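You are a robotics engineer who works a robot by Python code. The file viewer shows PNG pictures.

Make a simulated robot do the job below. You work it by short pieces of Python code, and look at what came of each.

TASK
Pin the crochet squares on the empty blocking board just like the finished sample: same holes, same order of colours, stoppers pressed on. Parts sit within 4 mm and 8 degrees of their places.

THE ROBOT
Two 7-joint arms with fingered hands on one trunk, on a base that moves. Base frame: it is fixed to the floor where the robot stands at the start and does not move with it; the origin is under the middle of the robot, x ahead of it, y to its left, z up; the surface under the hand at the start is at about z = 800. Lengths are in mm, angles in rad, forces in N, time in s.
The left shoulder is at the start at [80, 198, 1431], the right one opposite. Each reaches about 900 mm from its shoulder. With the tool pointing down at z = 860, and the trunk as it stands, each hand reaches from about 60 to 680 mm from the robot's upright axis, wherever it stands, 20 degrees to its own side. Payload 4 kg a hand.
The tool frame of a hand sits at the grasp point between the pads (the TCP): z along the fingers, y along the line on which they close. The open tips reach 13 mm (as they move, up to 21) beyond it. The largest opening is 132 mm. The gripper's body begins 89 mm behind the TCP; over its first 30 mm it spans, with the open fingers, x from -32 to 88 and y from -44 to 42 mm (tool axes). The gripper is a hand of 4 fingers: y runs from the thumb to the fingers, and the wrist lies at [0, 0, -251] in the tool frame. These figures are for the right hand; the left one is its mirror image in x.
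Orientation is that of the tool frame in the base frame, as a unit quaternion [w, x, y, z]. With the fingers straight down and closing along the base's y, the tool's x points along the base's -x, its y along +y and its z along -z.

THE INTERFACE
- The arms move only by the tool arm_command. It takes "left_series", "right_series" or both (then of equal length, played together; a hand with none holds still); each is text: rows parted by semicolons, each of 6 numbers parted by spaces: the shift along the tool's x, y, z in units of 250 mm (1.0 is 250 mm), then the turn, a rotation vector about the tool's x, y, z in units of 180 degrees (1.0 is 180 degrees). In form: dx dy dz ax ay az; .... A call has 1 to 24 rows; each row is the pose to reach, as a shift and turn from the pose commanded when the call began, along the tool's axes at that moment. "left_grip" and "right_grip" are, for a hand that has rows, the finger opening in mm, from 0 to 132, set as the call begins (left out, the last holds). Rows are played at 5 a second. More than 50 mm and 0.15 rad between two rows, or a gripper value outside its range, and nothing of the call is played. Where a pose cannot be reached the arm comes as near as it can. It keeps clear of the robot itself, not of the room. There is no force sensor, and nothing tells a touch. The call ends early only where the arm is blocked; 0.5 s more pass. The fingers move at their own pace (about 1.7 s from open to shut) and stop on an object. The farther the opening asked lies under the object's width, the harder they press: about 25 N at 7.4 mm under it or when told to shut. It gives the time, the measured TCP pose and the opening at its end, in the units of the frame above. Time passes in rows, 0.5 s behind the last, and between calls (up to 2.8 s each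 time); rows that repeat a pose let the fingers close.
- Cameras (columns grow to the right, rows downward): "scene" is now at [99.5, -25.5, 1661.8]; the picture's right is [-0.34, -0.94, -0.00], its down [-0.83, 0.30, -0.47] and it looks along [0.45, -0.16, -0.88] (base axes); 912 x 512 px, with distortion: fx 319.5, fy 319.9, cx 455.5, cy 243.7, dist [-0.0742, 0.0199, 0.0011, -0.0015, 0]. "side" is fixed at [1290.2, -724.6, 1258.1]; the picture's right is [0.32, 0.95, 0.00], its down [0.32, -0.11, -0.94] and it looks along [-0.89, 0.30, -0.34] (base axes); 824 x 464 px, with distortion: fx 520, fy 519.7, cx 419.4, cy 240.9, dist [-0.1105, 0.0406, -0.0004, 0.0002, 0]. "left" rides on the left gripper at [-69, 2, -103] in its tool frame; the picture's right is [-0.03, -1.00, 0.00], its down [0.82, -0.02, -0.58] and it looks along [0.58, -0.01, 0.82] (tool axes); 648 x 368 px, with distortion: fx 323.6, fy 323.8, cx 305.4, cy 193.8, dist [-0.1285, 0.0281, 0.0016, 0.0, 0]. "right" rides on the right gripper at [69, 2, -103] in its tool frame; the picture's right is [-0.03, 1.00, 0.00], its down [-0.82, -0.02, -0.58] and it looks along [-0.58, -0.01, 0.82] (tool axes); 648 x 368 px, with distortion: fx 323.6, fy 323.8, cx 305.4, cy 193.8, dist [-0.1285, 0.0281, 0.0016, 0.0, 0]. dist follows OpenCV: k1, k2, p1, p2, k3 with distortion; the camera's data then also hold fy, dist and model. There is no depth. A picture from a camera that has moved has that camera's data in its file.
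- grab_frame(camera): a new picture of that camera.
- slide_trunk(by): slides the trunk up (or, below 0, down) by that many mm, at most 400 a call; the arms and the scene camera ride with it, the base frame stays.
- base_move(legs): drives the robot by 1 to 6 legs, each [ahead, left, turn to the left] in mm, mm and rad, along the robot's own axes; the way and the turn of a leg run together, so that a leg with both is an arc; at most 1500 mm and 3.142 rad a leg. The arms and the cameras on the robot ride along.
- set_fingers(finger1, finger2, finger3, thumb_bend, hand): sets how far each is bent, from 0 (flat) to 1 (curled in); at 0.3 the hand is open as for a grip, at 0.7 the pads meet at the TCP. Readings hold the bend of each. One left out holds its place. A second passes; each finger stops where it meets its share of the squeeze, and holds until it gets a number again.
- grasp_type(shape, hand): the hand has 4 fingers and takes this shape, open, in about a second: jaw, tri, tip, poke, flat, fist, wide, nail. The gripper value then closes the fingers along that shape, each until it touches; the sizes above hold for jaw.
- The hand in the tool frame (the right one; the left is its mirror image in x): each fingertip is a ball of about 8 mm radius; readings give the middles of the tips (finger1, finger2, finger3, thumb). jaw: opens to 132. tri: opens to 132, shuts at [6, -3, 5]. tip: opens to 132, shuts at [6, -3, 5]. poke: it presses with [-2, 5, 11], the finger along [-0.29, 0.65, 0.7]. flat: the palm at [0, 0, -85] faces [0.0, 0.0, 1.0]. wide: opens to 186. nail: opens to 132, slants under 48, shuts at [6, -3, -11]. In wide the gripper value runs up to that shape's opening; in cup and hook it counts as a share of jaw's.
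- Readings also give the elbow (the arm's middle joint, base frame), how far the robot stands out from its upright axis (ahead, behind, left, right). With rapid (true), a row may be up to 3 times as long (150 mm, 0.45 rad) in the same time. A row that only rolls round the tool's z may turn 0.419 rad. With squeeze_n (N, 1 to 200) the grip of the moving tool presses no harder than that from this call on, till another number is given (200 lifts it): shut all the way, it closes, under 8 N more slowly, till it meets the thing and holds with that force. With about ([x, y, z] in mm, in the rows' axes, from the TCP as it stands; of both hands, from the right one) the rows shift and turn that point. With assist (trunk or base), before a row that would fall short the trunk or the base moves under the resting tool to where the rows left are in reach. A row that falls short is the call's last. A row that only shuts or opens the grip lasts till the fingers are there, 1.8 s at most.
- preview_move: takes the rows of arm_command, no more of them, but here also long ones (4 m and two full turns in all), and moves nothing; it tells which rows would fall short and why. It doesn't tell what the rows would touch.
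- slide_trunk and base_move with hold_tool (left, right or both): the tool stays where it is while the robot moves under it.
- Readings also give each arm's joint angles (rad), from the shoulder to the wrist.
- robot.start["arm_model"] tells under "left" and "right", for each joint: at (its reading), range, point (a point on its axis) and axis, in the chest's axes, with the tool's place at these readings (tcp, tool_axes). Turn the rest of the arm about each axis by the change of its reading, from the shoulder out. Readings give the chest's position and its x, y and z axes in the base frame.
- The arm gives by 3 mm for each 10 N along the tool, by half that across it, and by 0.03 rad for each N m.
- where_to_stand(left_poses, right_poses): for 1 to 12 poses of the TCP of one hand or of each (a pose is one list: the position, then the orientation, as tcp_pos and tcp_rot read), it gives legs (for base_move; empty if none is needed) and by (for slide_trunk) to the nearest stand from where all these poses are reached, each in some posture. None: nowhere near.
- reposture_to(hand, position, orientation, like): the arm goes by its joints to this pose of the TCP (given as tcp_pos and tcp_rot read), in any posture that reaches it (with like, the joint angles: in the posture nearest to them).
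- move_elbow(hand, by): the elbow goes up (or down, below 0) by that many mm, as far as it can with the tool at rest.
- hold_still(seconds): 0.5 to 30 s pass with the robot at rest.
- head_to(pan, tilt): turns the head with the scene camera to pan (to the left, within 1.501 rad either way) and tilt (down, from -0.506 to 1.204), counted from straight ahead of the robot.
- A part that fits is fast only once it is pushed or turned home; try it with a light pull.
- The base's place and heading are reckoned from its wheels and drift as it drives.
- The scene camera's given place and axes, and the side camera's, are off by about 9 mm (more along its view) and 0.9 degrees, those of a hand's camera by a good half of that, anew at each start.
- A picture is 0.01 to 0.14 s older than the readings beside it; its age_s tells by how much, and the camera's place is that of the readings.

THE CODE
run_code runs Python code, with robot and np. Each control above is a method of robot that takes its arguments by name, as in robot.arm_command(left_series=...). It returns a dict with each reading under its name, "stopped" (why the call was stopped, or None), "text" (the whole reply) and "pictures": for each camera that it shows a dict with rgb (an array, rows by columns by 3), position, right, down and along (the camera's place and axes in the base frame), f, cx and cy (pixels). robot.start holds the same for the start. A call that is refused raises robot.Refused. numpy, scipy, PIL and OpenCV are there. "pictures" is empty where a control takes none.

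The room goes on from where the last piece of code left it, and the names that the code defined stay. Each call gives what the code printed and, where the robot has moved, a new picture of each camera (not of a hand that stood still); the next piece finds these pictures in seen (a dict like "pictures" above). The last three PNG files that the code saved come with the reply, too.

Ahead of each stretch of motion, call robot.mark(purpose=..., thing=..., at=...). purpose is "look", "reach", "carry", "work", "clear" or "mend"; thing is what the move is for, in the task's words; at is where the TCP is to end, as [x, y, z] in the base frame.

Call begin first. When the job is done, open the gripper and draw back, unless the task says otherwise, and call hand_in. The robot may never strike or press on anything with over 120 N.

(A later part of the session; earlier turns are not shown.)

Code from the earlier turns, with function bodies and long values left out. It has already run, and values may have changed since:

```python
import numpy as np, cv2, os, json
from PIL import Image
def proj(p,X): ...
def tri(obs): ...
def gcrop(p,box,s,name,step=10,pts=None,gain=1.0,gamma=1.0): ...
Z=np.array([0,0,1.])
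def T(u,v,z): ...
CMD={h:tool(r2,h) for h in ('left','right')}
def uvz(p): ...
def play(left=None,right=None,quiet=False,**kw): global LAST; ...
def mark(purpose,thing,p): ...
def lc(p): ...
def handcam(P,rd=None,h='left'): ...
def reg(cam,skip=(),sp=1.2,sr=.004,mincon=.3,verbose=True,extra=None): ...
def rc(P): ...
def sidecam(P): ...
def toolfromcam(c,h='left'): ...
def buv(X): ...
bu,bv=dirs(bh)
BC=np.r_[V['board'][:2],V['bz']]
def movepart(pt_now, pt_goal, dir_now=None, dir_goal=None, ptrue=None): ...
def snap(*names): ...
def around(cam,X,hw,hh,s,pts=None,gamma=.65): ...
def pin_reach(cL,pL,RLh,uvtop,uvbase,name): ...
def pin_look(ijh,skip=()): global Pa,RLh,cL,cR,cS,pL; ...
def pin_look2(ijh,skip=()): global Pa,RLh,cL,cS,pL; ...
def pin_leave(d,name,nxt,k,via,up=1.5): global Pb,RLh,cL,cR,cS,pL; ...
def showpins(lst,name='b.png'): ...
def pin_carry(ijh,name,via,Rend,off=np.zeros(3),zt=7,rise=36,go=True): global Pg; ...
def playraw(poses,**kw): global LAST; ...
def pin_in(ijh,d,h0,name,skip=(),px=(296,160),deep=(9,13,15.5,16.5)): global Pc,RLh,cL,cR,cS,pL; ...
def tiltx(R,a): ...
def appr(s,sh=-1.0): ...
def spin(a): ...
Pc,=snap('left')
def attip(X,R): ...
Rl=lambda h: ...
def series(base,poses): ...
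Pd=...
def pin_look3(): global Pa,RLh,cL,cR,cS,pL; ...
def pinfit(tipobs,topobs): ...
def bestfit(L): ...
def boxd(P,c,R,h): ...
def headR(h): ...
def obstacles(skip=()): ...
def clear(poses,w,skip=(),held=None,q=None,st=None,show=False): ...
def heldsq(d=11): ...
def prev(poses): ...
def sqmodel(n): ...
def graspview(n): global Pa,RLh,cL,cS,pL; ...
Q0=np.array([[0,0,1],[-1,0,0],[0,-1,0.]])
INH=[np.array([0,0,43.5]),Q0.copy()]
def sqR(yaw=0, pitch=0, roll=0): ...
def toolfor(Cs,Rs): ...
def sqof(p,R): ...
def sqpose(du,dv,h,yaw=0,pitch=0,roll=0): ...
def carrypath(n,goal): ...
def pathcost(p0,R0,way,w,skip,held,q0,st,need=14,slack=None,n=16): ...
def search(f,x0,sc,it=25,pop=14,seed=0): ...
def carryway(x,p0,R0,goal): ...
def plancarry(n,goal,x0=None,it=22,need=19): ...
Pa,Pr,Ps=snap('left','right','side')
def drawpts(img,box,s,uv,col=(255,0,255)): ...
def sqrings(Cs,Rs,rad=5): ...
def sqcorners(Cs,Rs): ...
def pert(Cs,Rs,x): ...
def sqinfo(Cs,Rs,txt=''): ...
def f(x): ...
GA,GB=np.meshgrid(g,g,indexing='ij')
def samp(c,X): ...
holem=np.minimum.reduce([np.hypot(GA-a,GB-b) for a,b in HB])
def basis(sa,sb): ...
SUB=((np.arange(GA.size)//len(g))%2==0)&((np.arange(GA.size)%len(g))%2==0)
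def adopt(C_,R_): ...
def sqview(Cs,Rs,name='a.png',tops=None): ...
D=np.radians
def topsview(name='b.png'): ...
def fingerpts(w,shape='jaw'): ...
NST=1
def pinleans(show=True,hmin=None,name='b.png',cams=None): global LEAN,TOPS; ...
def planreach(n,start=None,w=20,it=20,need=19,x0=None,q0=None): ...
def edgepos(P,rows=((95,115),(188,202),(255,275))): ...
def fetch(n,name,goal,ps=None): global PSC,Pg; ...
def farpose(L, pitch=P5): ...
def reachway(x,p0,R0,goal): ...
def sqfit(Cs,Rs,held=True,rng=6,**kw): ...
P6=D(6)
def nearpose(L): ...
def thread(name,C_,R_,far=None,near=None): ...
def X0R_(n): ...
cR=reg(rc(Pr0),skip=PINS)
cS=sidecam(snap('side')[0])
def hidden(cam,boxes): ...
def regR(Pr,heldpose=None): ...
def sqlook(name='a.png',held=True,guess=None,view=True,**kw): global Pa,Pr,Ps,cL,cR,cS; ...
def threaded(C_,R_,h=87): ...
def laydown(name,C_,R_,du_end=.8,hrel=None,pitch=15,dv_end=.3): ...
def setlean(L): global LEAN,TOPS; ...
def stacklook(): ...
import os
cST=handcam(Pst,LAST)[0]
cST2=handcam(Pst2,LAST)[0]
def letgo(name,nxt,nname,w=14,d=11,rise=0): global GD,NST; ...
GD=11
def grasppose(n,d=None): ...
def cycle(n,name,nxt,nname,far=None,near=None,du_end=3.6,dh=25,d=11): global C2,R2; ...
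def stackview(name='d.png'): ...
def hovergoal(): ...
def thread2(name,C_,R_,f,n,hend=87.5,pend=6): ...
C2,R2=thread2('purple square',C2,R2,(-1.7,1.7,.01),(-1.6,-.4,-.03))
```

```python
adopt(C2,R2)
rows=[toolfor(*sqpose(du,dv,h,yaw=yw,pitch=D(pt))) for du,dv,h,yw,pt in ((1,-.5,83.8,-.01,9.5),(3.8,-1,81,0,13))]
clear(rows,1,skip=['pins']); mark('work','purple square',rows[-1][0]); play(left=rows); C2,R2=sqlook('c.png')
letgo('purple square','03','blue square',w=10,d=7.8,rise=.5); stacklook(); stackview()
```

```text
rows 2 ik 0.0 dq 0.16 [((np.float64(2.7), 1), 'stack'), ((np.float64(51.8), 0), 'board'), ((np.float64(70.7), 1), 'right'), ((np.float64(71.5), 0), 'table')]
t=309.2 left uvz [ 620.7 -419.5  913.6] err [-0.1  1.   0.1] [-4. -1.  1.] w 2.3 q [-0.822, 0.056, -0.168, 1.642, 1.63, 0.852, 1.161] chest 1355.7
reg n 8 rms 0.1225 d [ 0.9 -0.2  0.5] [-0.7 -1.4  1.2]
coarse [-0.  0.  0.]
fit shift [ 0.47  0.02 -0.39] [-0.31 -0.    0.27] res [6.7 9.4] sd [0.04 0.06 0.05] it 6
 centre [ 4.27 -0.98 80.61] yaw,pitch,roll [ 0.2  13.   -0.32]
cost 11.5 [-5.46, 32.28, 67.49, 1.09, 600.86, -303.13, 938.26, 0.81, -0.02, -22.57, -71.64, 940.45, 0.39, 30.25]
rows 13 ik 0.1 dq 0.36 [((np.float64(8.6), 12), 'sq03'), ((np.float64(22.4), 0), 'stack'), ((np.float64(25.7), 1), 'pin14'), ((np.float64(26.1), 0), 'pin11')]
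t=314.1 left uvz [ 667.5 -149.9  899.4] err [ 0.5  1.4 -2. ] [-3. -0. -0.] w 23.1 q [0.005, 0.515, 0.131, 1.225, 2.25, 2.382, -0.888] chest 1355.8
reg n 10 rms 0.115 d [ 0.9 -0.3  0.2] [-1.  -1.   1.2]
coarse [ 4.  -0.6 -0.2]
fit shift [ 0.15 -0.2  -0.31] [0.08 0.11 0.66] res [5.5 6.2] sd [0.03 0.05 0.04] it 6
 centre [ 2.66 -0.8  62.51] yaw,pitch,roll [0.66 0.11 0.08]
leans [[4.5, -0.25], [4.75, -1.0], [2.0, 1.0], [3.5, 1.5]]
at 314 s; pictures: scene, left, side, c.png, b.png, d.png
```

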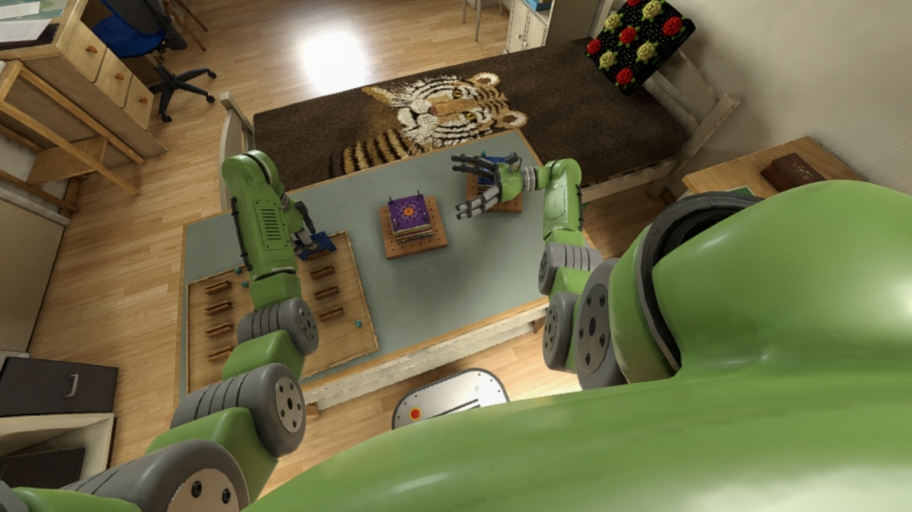

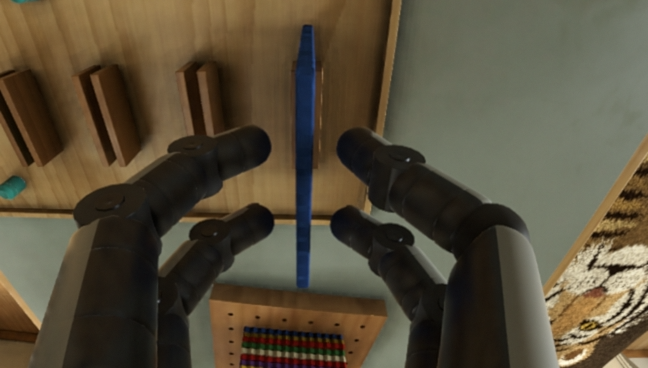

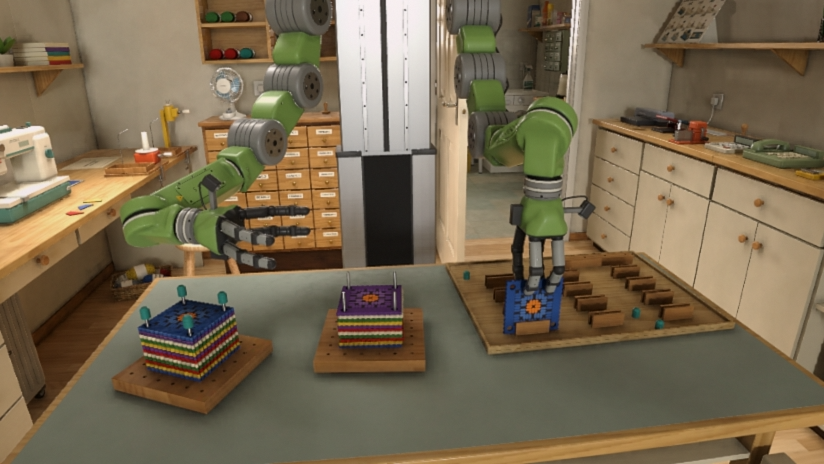

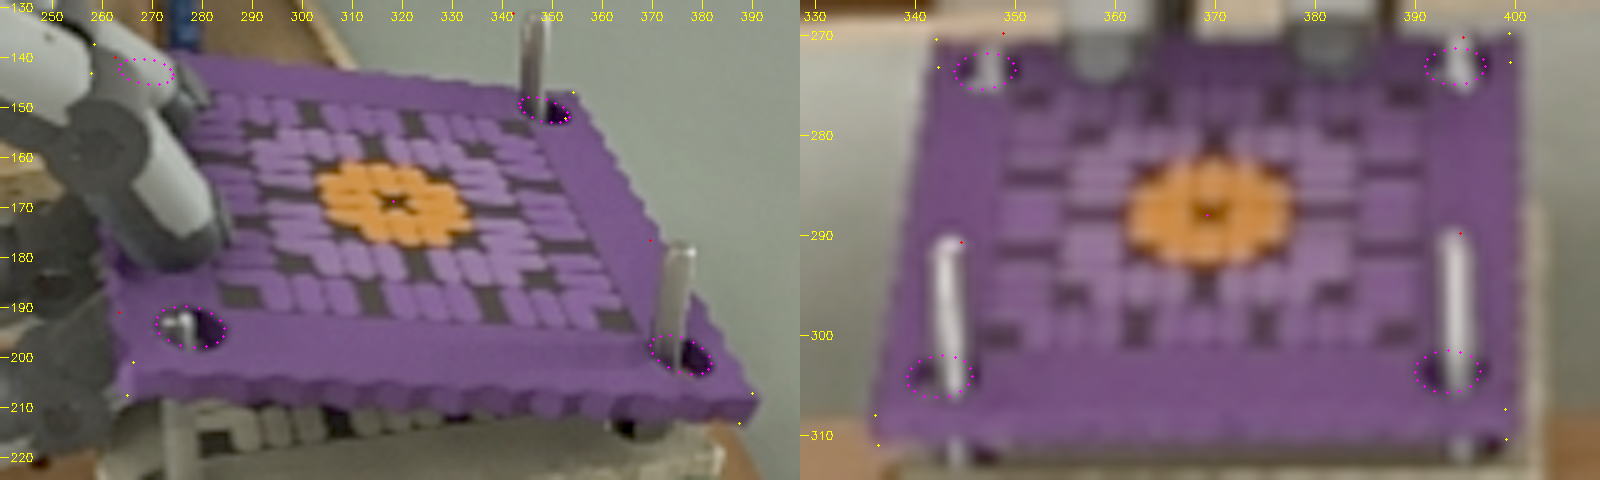

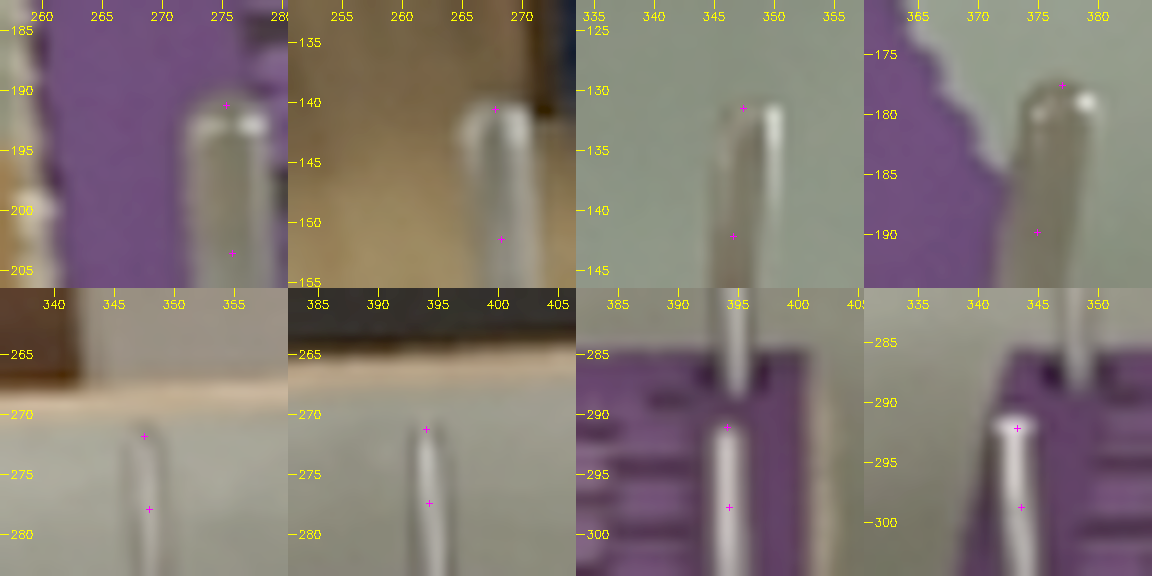

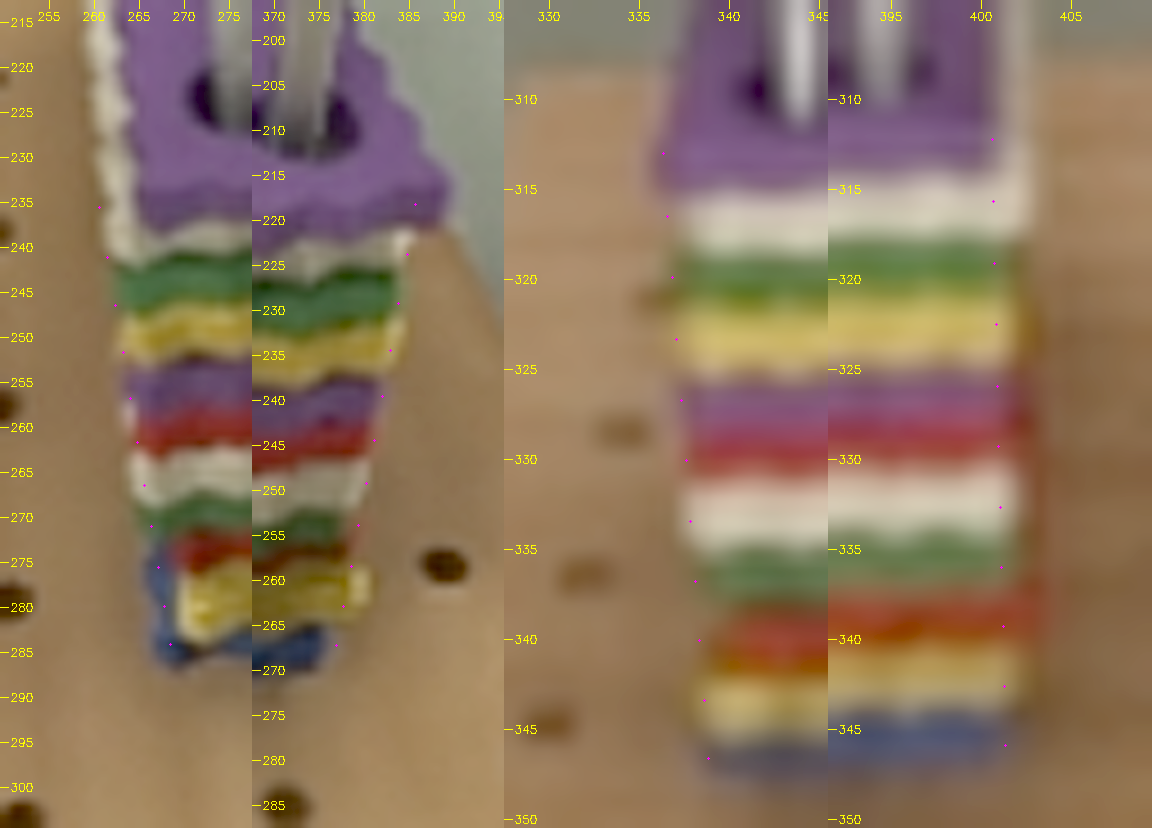

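```python
setlean([[4.5,-.25],[4.75,-.9],[2.3,.9],[3.5,1.3]])
GD=9
if fetch('03','blue square',hovergoal()): C2,R2=sqlook(); adopt(C2,R2); print(INH[0])
os.remove('c.png')
print(farpose(LEAN),nearpose(LEAN),bestfit(LEAN))
```

```text
edge at [304, 303, 302] square in tool [-0.3  0.5 44.2]
cost 12.2 [13.43, -12.3, -61.39, 970.49, 0.43, -0.05, 600.85, -259.3, 997.5, 0.8, -0.07, 28.64, 1.66, 16.56, 1.34]
rows 15 ik 0.1 dq 0.35 [((np.float64(1.4), 0), 'tray'), ((np.float64(6.8), 14), 'pin11'), ((np.float64(7.4), 14), 'pin44'), ((np.float64(7.5), 13), 'pin41')]
t=315.4 left uvz [ 667.5 -149.7  899.2] err [ 0.5  1.6 -2.2] [-3. -0. -0.] w 0.8 q [0.005, 0.513, 0.131, 1.227, 2.251, 2.381, -0.887] chest 1355.8
t=318.9 left uvz [ 619.6 -414.4  934.5] err [-1.   3.2  0.3] [ 2. -1.  0.] w 1.6 q [-0.824, 0.045, -0.178, 1.639, 1.433, 0.836, 1.332] chest 1355.6
[[-17.7, 8.3, 4.5], [18.5, 6.9, 5.0], [18.0, -8.0, 4.7], [-18.7, -8.6, 5.1]]
reg n 10 rms 0.1425 d [ 0.9 -0.2  0.4] [-1.  -1.   1.2]
coarse [-0.6  2.  -0. ]
fit shift [-0.26  0.05 -0.23] [-0.32  0.51  0.5 ] res [5.4 5.6] sd [0.03 0.05 0.03] it 4
 centre [  2.48   2.59 107.23] yaw,pitch,roll [ 0.47  6.51 -0.32]
[-3.59  2.36 42.21]
(np.float64(3.3), np.float64(0.5), np.float64(0.015384615384615387)) (np.float64(4.725), np.float64(-0.7), np.float64(-0.003205128205128205)) (array([4.02, 0.11, 0.01]), array([0.14, 1.34, 1.25, 1.23]))
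at 319 s; pictures: scene, left, side, a.png
```

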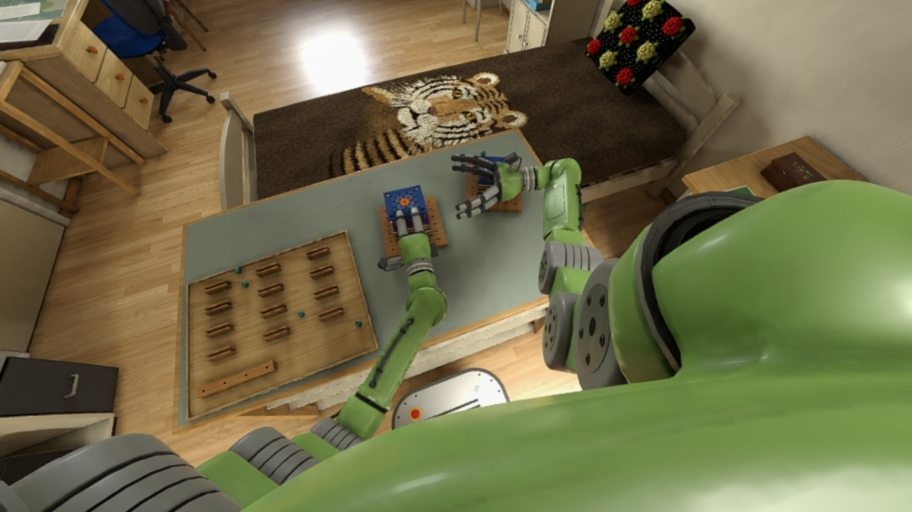

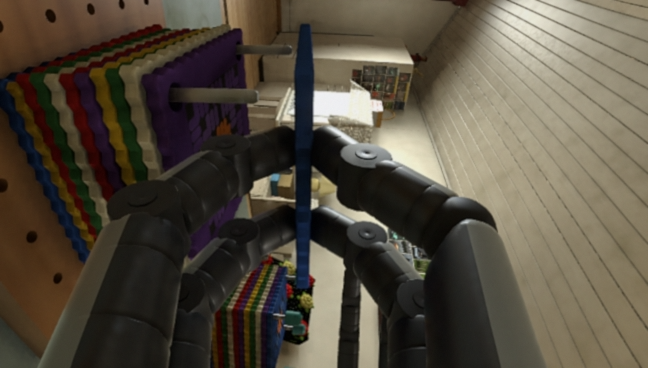

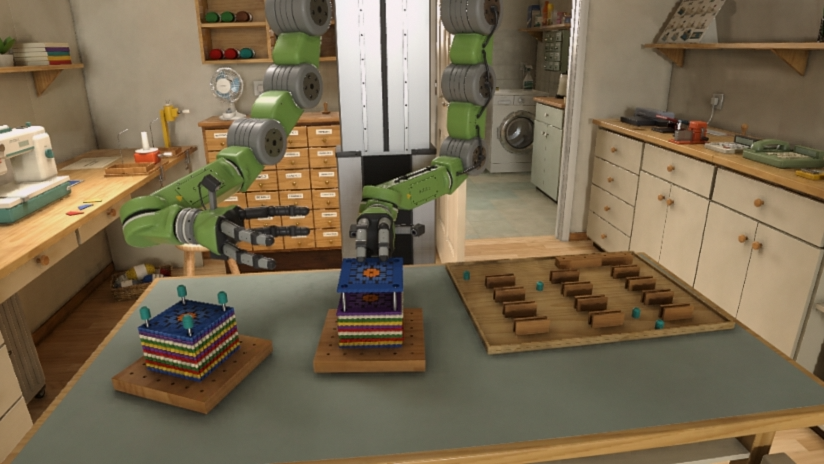

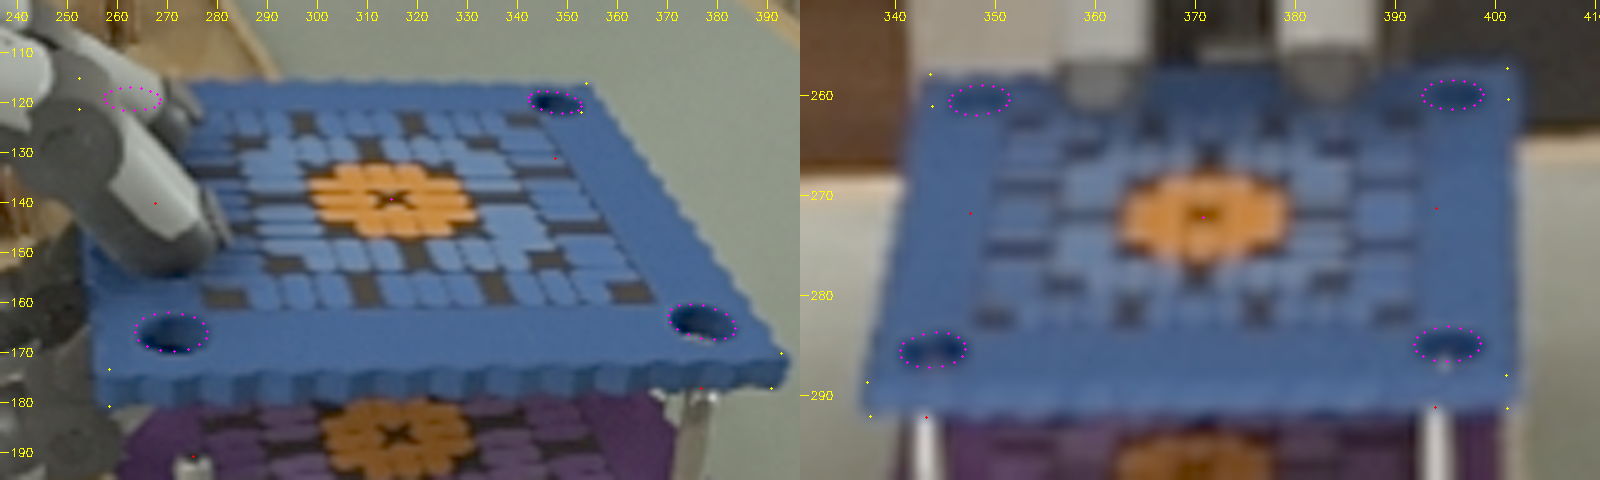

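```python
f=(3.4,.6,.012); n=(4.1,-.2,.005)
rows=[toolfor(*sqpose(q[0],q[1],h,yaw=q[2],pitch=D(pt))) for q,h,pt in ((f,105,6),(f,101.5,6),(f,97.5,7),(n,93.7,10),(n,88.5,11.5),(n,83.3,13))]
clear(rows,0,skip=['pins']); mark('work','blue square',rows[-1][0]); play(left=rows); C2,R2=sqlook()
```

```text
rows 6 ik 0.0 dq 0.13 [((np.float64(-1.9), 5), 'stack'), ((np.float64(56.1), 5), 'board'), ((np.float64(70.7), 5), 'right'), ((np.float64(76.1), 5), 'table')]
t=320.5 left uvz [ 621.3 -419.7  914.9] err [-1.7  0.8 -0. ] [ 2.  1. -2.] w 1.6 q [-0.813, 0.052, -0.161, 1.642, 1.642, 0.838, 1.148] chest 1356.3
reg n 9 rms 0.1625 d [ 0.8 -0.2  0.5] [-1.  -1.4  1. ]
coarse [ 0.6 -1.2 -1.3]
fit shift [-0.06  0.36 -0.26] [ 0.05  0.65 -0.06] res [7.7 8.4] sd [0.04 0.06 0.05] it 6
 centre [ 4.61 -1.05 81.79] yaw,pitch,roll [ 0.24 13.65  0.05]
at 321 s; pictures: scene, left, side, a.png
```

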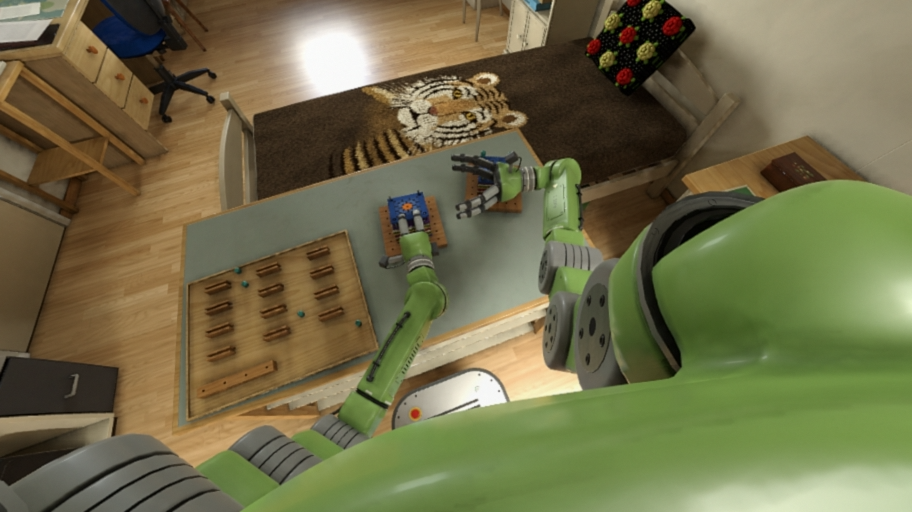

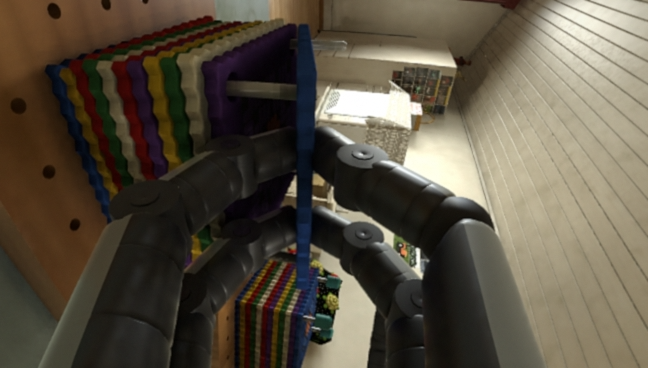

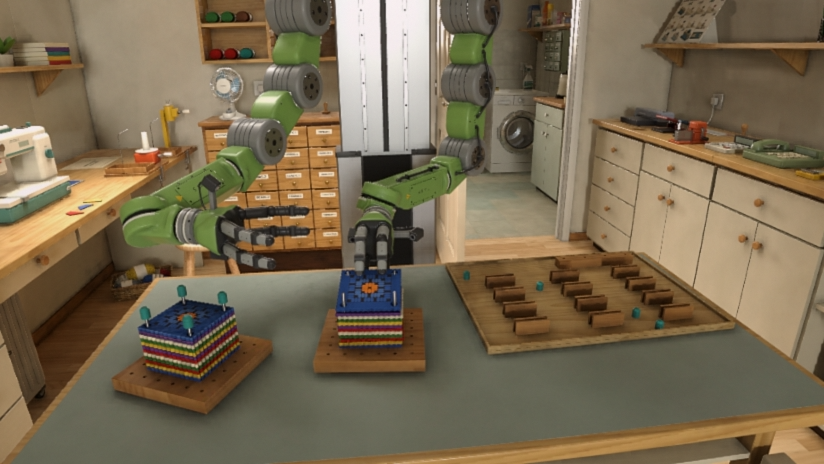

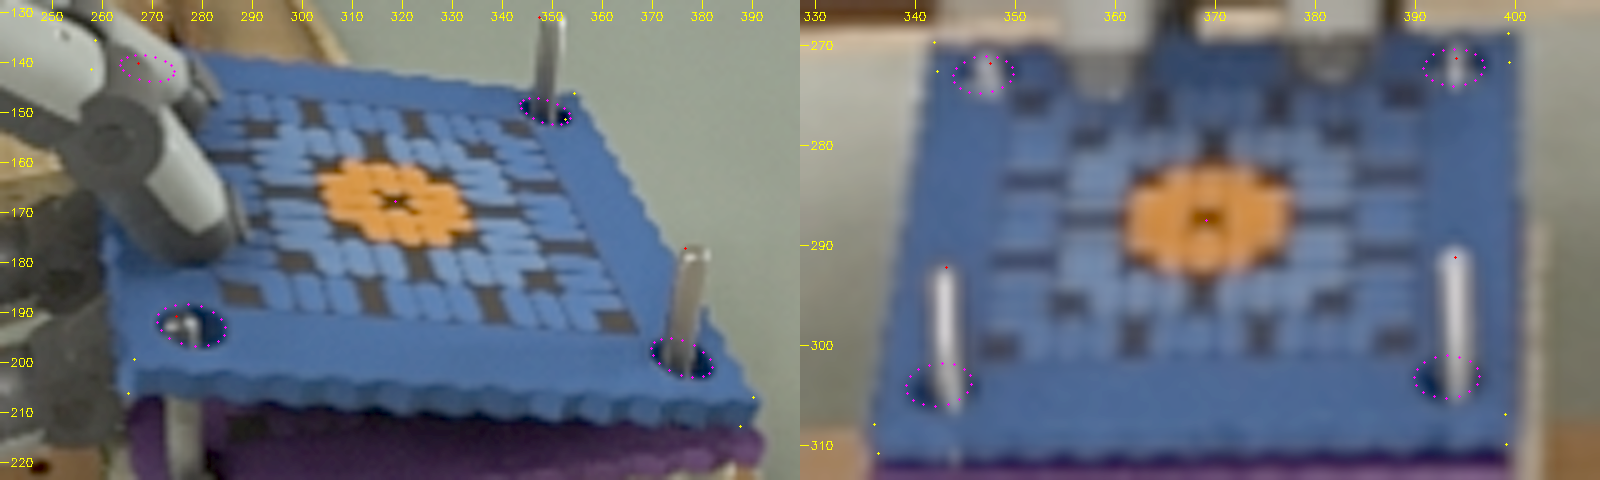

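```python
adopt(C2,R2)
rows=[toolfor(*sqpose(du,dv,h,pitch=D(13.3))) for du,dv,h in ((-3.0,0,82.6),(-3.2,0,82.4),(1.4,0,83))]
mark('work','blue square',rows[-1][0]); play(left=rows); C2,R2=sqlook('c.png')
p,R=CMD['left']; rows=[(p+Z*3,R)]+[(p-bu*b+Z*(z+3),R) for b,z in ((6,0),(20,1),(36,7))]
mark('clear','blue square',rows[-1][0]); play(left=rows,left_grip=9.5); NST=12
C2,R2=sqlook(held=False,guess=sqpose(0,0,69),pri=(4,.03)); pinleans(hmin=79); stackview(); os.remove('c.png')
```

```text
t=322.0 left uvz [ 619.9 -416.6  914.9] err [ 0.   2.4 -1. ] [2. 1. 2.] w 1.2 q [-0.815, 0.042, -0.159, 1.649, 1.628, 0.838, 1.162] chest 1356.1
reg n 9 rms 0.1325 d [ 0.8 -0.2  0.5] [-0.8 -1.5  1.3]
coarse [0.  0.  1.1]
fit shift [-0.07  0.15 -0.26] [0.27 0.49 0.02] res [7.8 7.9] sd [0.04 0.06 0.04] it 6
 centre [ 1.35  0.17 83.89] yaw,pitch,roll [ 0.09 13.79  0.28]
t=323.3 left uvz [ 584.1 -413.4  925.9] err [0.1 1.9 0. ] [2. 1. 2.] w 9.1 q [-0.894, -0.051, -0.138, 1.758, 1.616, 0.937, 1.114] chest 1357.4
reg n 8 rms 0.14 d [ 0.7 -0.2  0.7] [-0.9 -1.2  1.2]
coarse [-5.4 -0.7 -0.8]
fit shift [ 0.02 -0.06  0.12] [-0.02  0.04  0.3 ] res [7.8 8. ] sd [0.04 0.06 0.05] it 4
 centre [-5.39 -0.78 68.33] yaw,pitch,roll [ 0.3   0.04 -0.02]
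leans [[-4.0, 0.25], [-4.75, -0.5], [-5.0, 0.0], [-4.75, 1.0]]
at 323 s; pictures: scene, left, side, a.png, b.png, d.png
```

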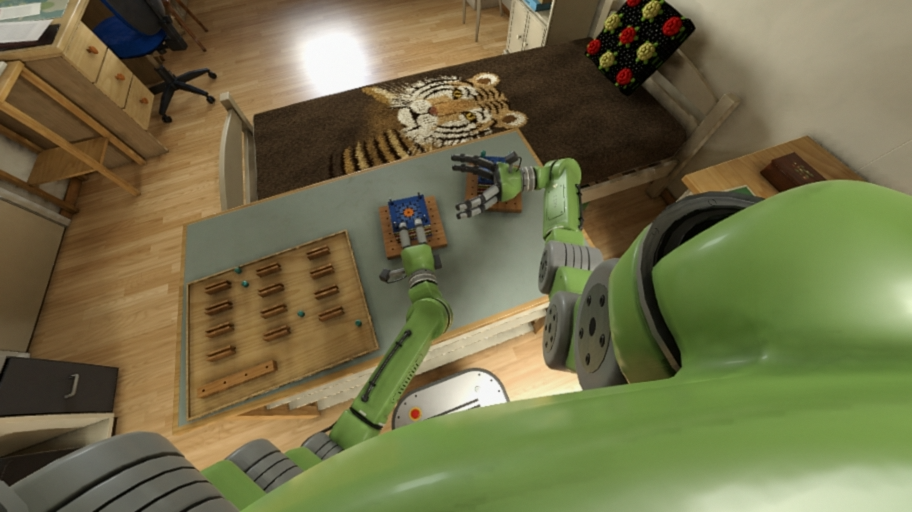

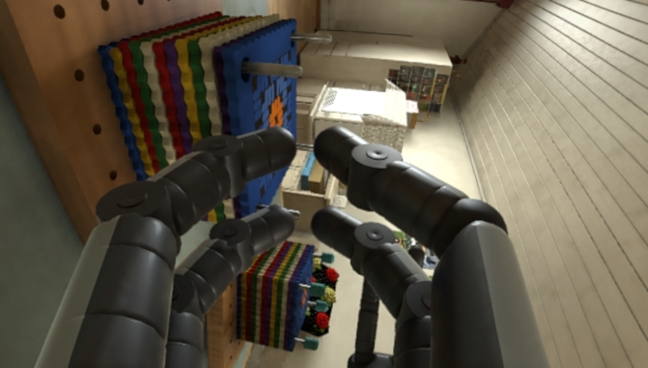

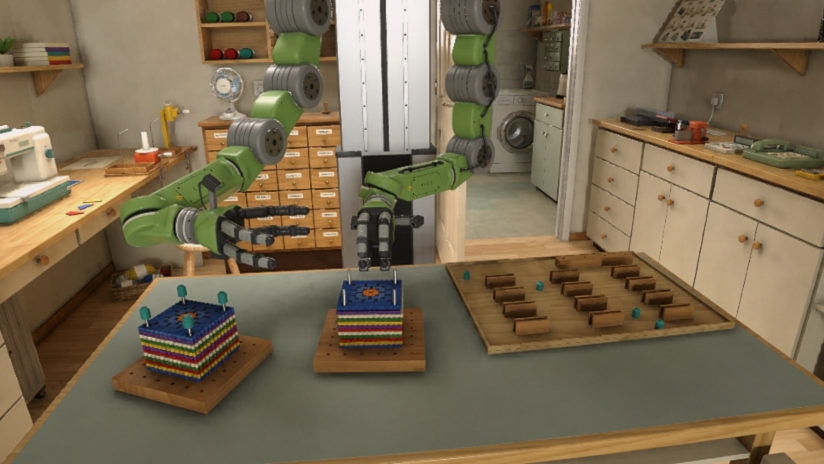

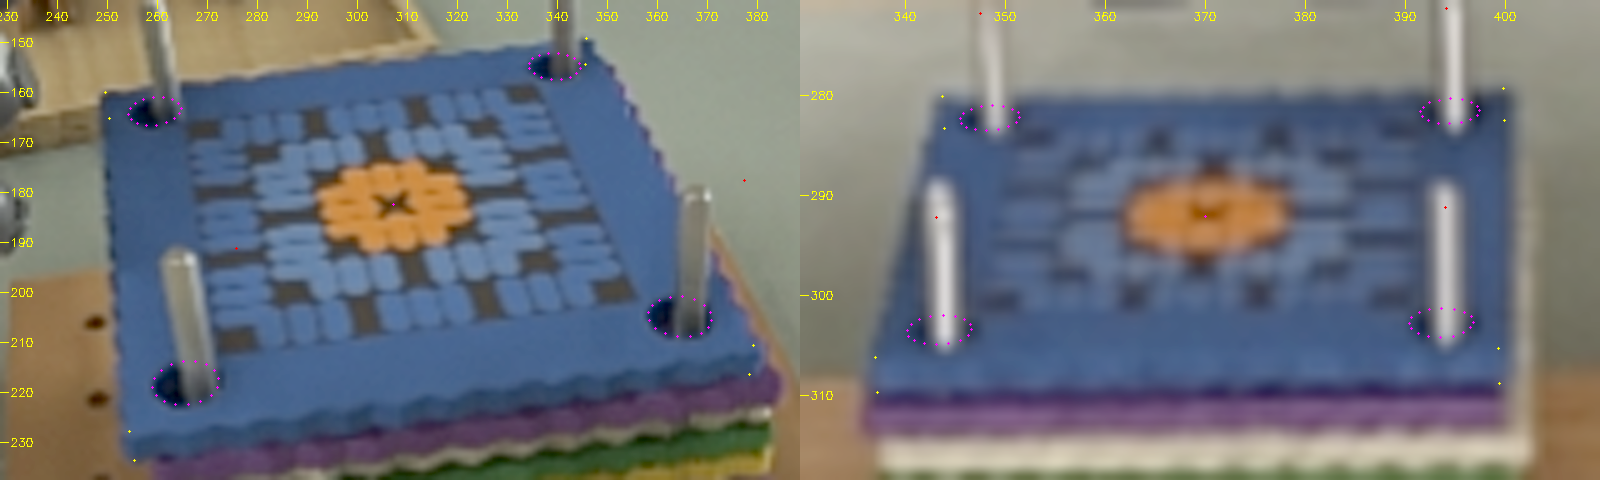

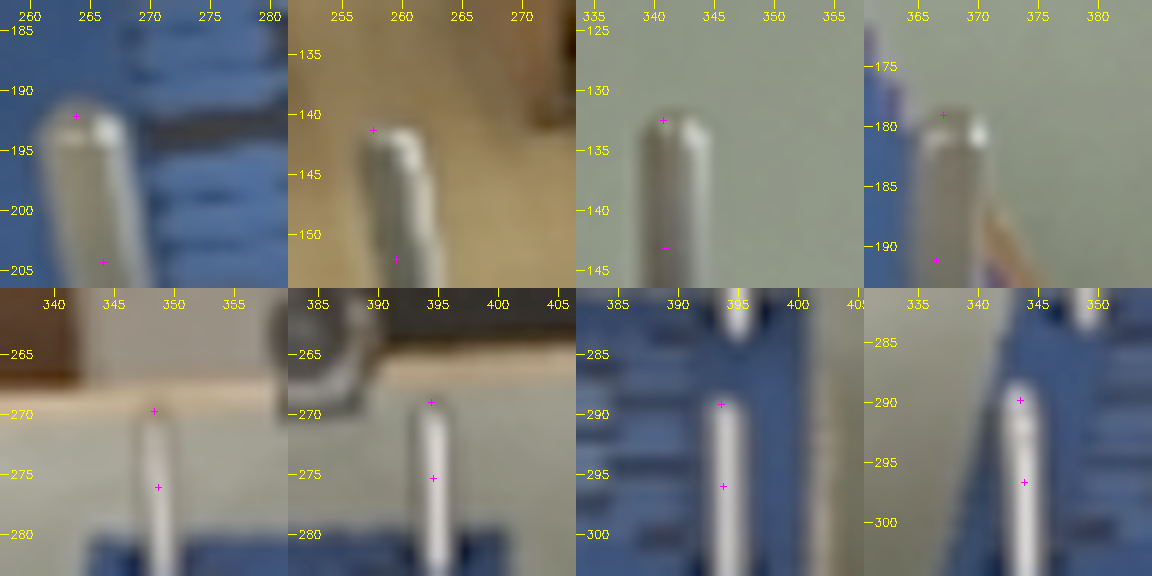

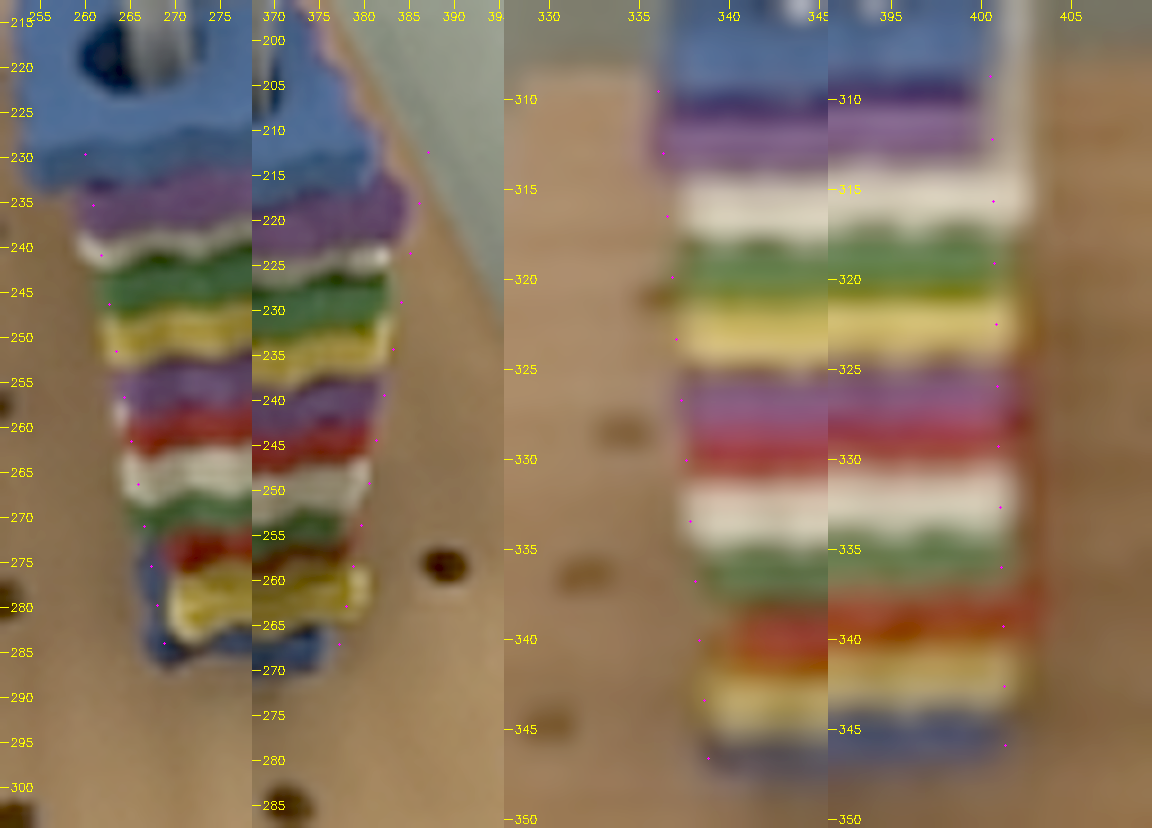

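```python
p,R=CMD['left']; cL=reg(lc(Pa),skip=[(i,j) for i in range(6) for j in range(6) if (i>0 and j<5)]); pL,RLh=toolfromcam(cL); print('tool-cmd',uvz(pL-p))
ballT=np.array([0,-12.6,5.]); ball=pL+RLh@ballT; print('ball',buv(ball)-buv(BC))
tgt=BC+bu*(-49.3-8-2-.8)+Z*72      # first step: leaves the square about 1 mm short of centre if the nail leads by 2 mm
d=tgt-ball; print(buv(d))
rows=[(p+d-bu*14+Z*10,R),(p+d-bu*9,R),(p+d-bu*4,R),(p+d,R)]
clear(rows,9,skip=[]); mark('work','top blue square',rows[-1][0]); play(left=rows)
def toplook(name='a.png',held=False):
    A,Bb=GA.ravel(),GB.ravel(); inner=(np.abs(A)<44.5)&(np.abs(Bb)<44.5)&SUB&(holem.ravel()>9)
    return sqlook(name,held=False,guess=sqpose(0,0,68.4),pri=(4,.03),masks=[inner&(A>-30)]*2)
C2,R2=toplook(); pinleans(hmin=79)
```

```text
reg n 4 rms 0.06 d [-1.4 -0.5 -1.4] [-1.2  2.3  1. ]
tool-cmd [-2.22  3.91 -1.15]
ball [-70.94   1.13 115.77]
[-688.12  350.47  -43.77]
rows 4 ik 0.0 dq 0.17 [((np.float64(-0.9), 3), 'stack'), ((np.float64(10.0), 3), 'pin11'), ((np.float64(15.4), 3), 'pin14'), ((np.float64(26.5), 3), 'board')]
t=324.6 left uvz [ 594.4 -417.7  882.2] err [-0.3 -0.2  0.1] [2. 1. 2.] w 10.3 q [-0.874, 0.024, -0.183, 1.581, 1.491, 0.878, 1.33] chest 1357.4
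reg n 6 rms 0.115 d [ 0.8 -0.3  0.4] [-0.9 -1.1  1.3]
coarse [ 0.9 -0.9  0.5]
fit shift [-0.29  0.04 -0.32] [ 0.07  0.2  -0.82] res [5.6 6.4] sd [0.03 0.05 0.04] it 5
 centre [ 0.6  -0.85 68.53] yaw,pitch,roll [-0.82  0.2   0.07]
leans [[-2.75, 0.5], [-2.0, -0.5], [-3.0, 0.0], [-2.75, 1.5]]
at 325 s; pictures: scene, left, side, a.png, b.png
```

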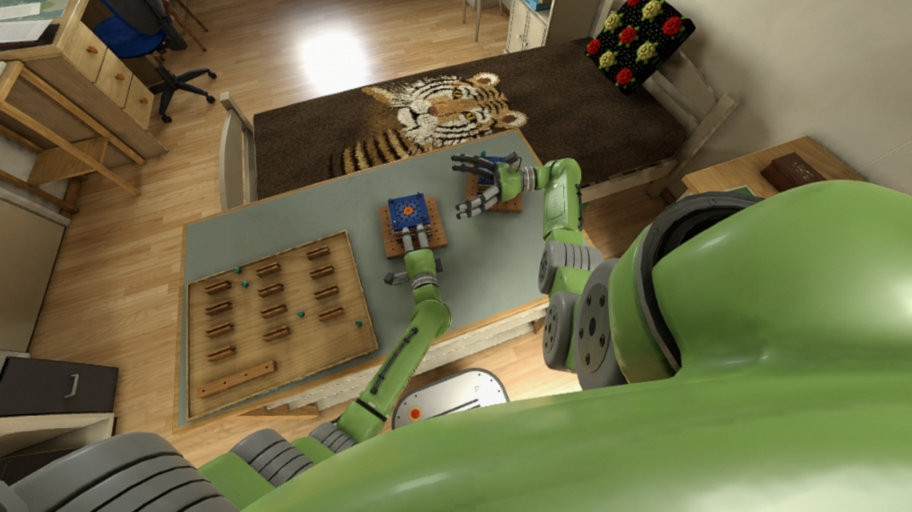

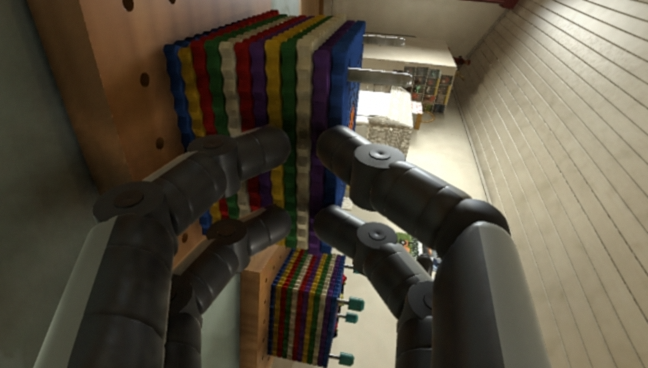

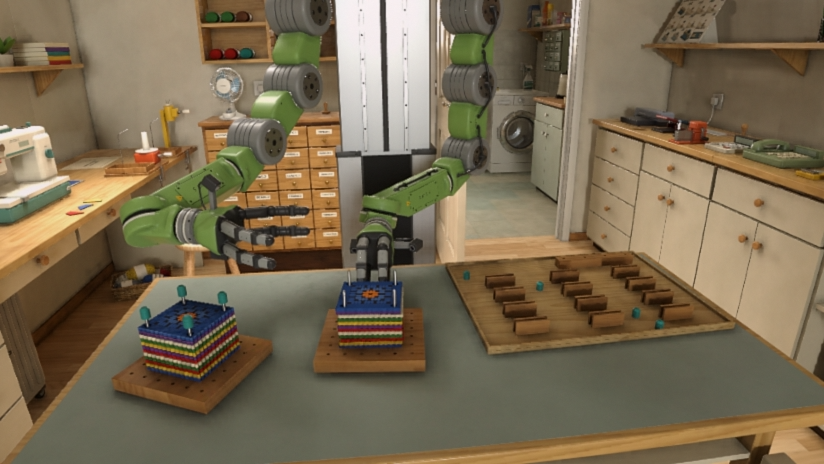

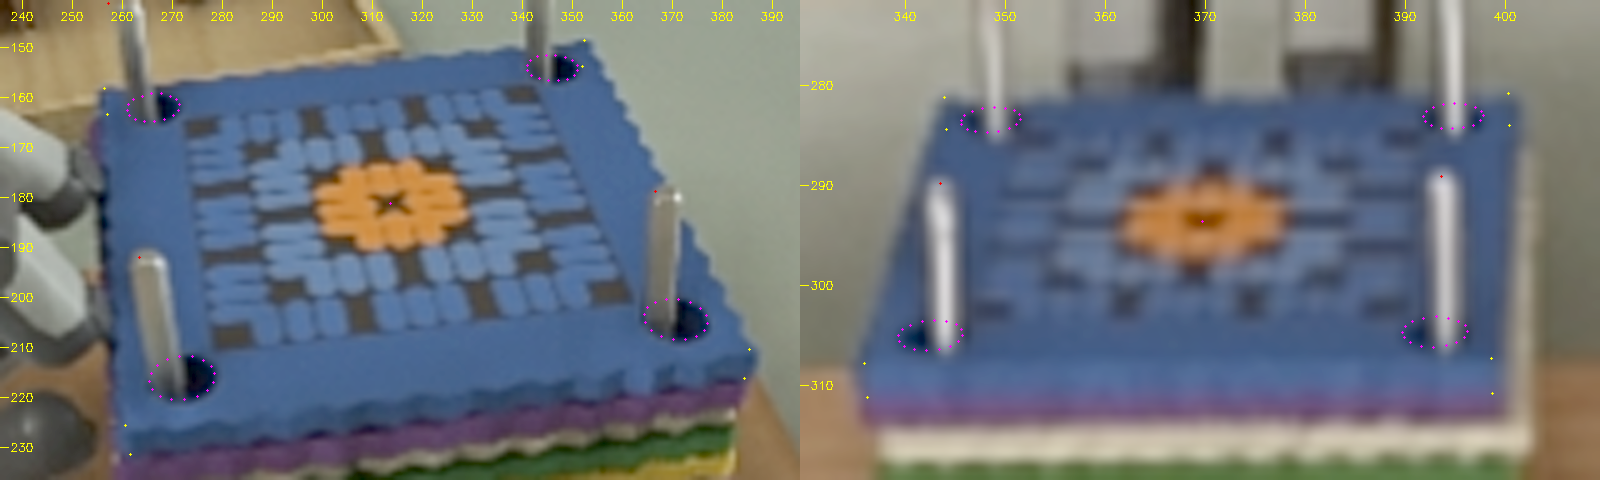

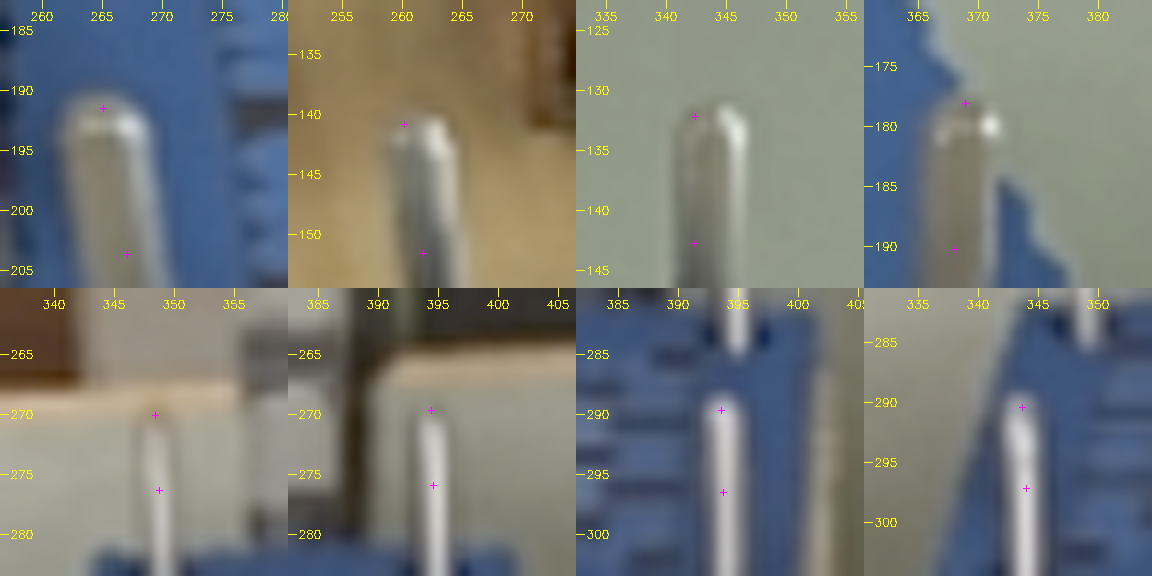

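```python
cD=handcam(Pd)[0]; cC=handcam(Pc)[0]
an=np.linspace(0,2*np.pi,24,endpoint=False); RG=np.c_[np.cos(an),np.sin(an),0*an]
def stoprings(X,prof=((0,6.75),(12,6.75),(16,3.9))): return np.vstack([X+RG*r_+Z*h for h,r_ in prof])
def stopcrop(c,X,hw,s,**kw):
    u=proj(c,X+Z*8)[0].round().astype(int); Hh,Ww=c['rgb'].shape[:2]; x0=int(np.clip(u[0]-hw,0,Ww-2*hw)); y0=int(np.clip(u[1]-hw,0,Hh-2*hw)); box=(x0,y0,x0+2*hw,y0+2*hw)
    im=gcrop(c,box,s,None,5 if hw<20 else 10,gamma=.6); drawpts(im,box,s,proj(c,stoprings(X,**kw))); return im
S1=T(435.6,-213.9,805.8)
print(uvz(tri([(cC,(213,88)),(cD,(64.5,99))])[0]))
Image.fromarray(np.hstack([stopcrop(cC,S1,36,8),stopcrop(cD,S1,36,8)])).save('a.png')
Psc,=snap('scene')
Image.fromarray(np.hstack([gcrop(cS,(x-12,y-12,x+12,y+12),14,None,5,gamma=.7) for x,y in((466,275),(539,286),(636,313),(659,324))])).save('b.png')
Image.fromarray(np.hstack([gcrop(cST,(260,190,300,230),10,None,5,gamma=.6),gcrop(cST,(330,172,370,212),10,None,5,gamma=.6),gcrop(cST2,(184,292,224,332),10,None,5,gamma=.6)])).save('c.png')
```

```text
[ 436.   -214.01  818.09]
at 325 s; pictures: a.png, b.png, c.png
```

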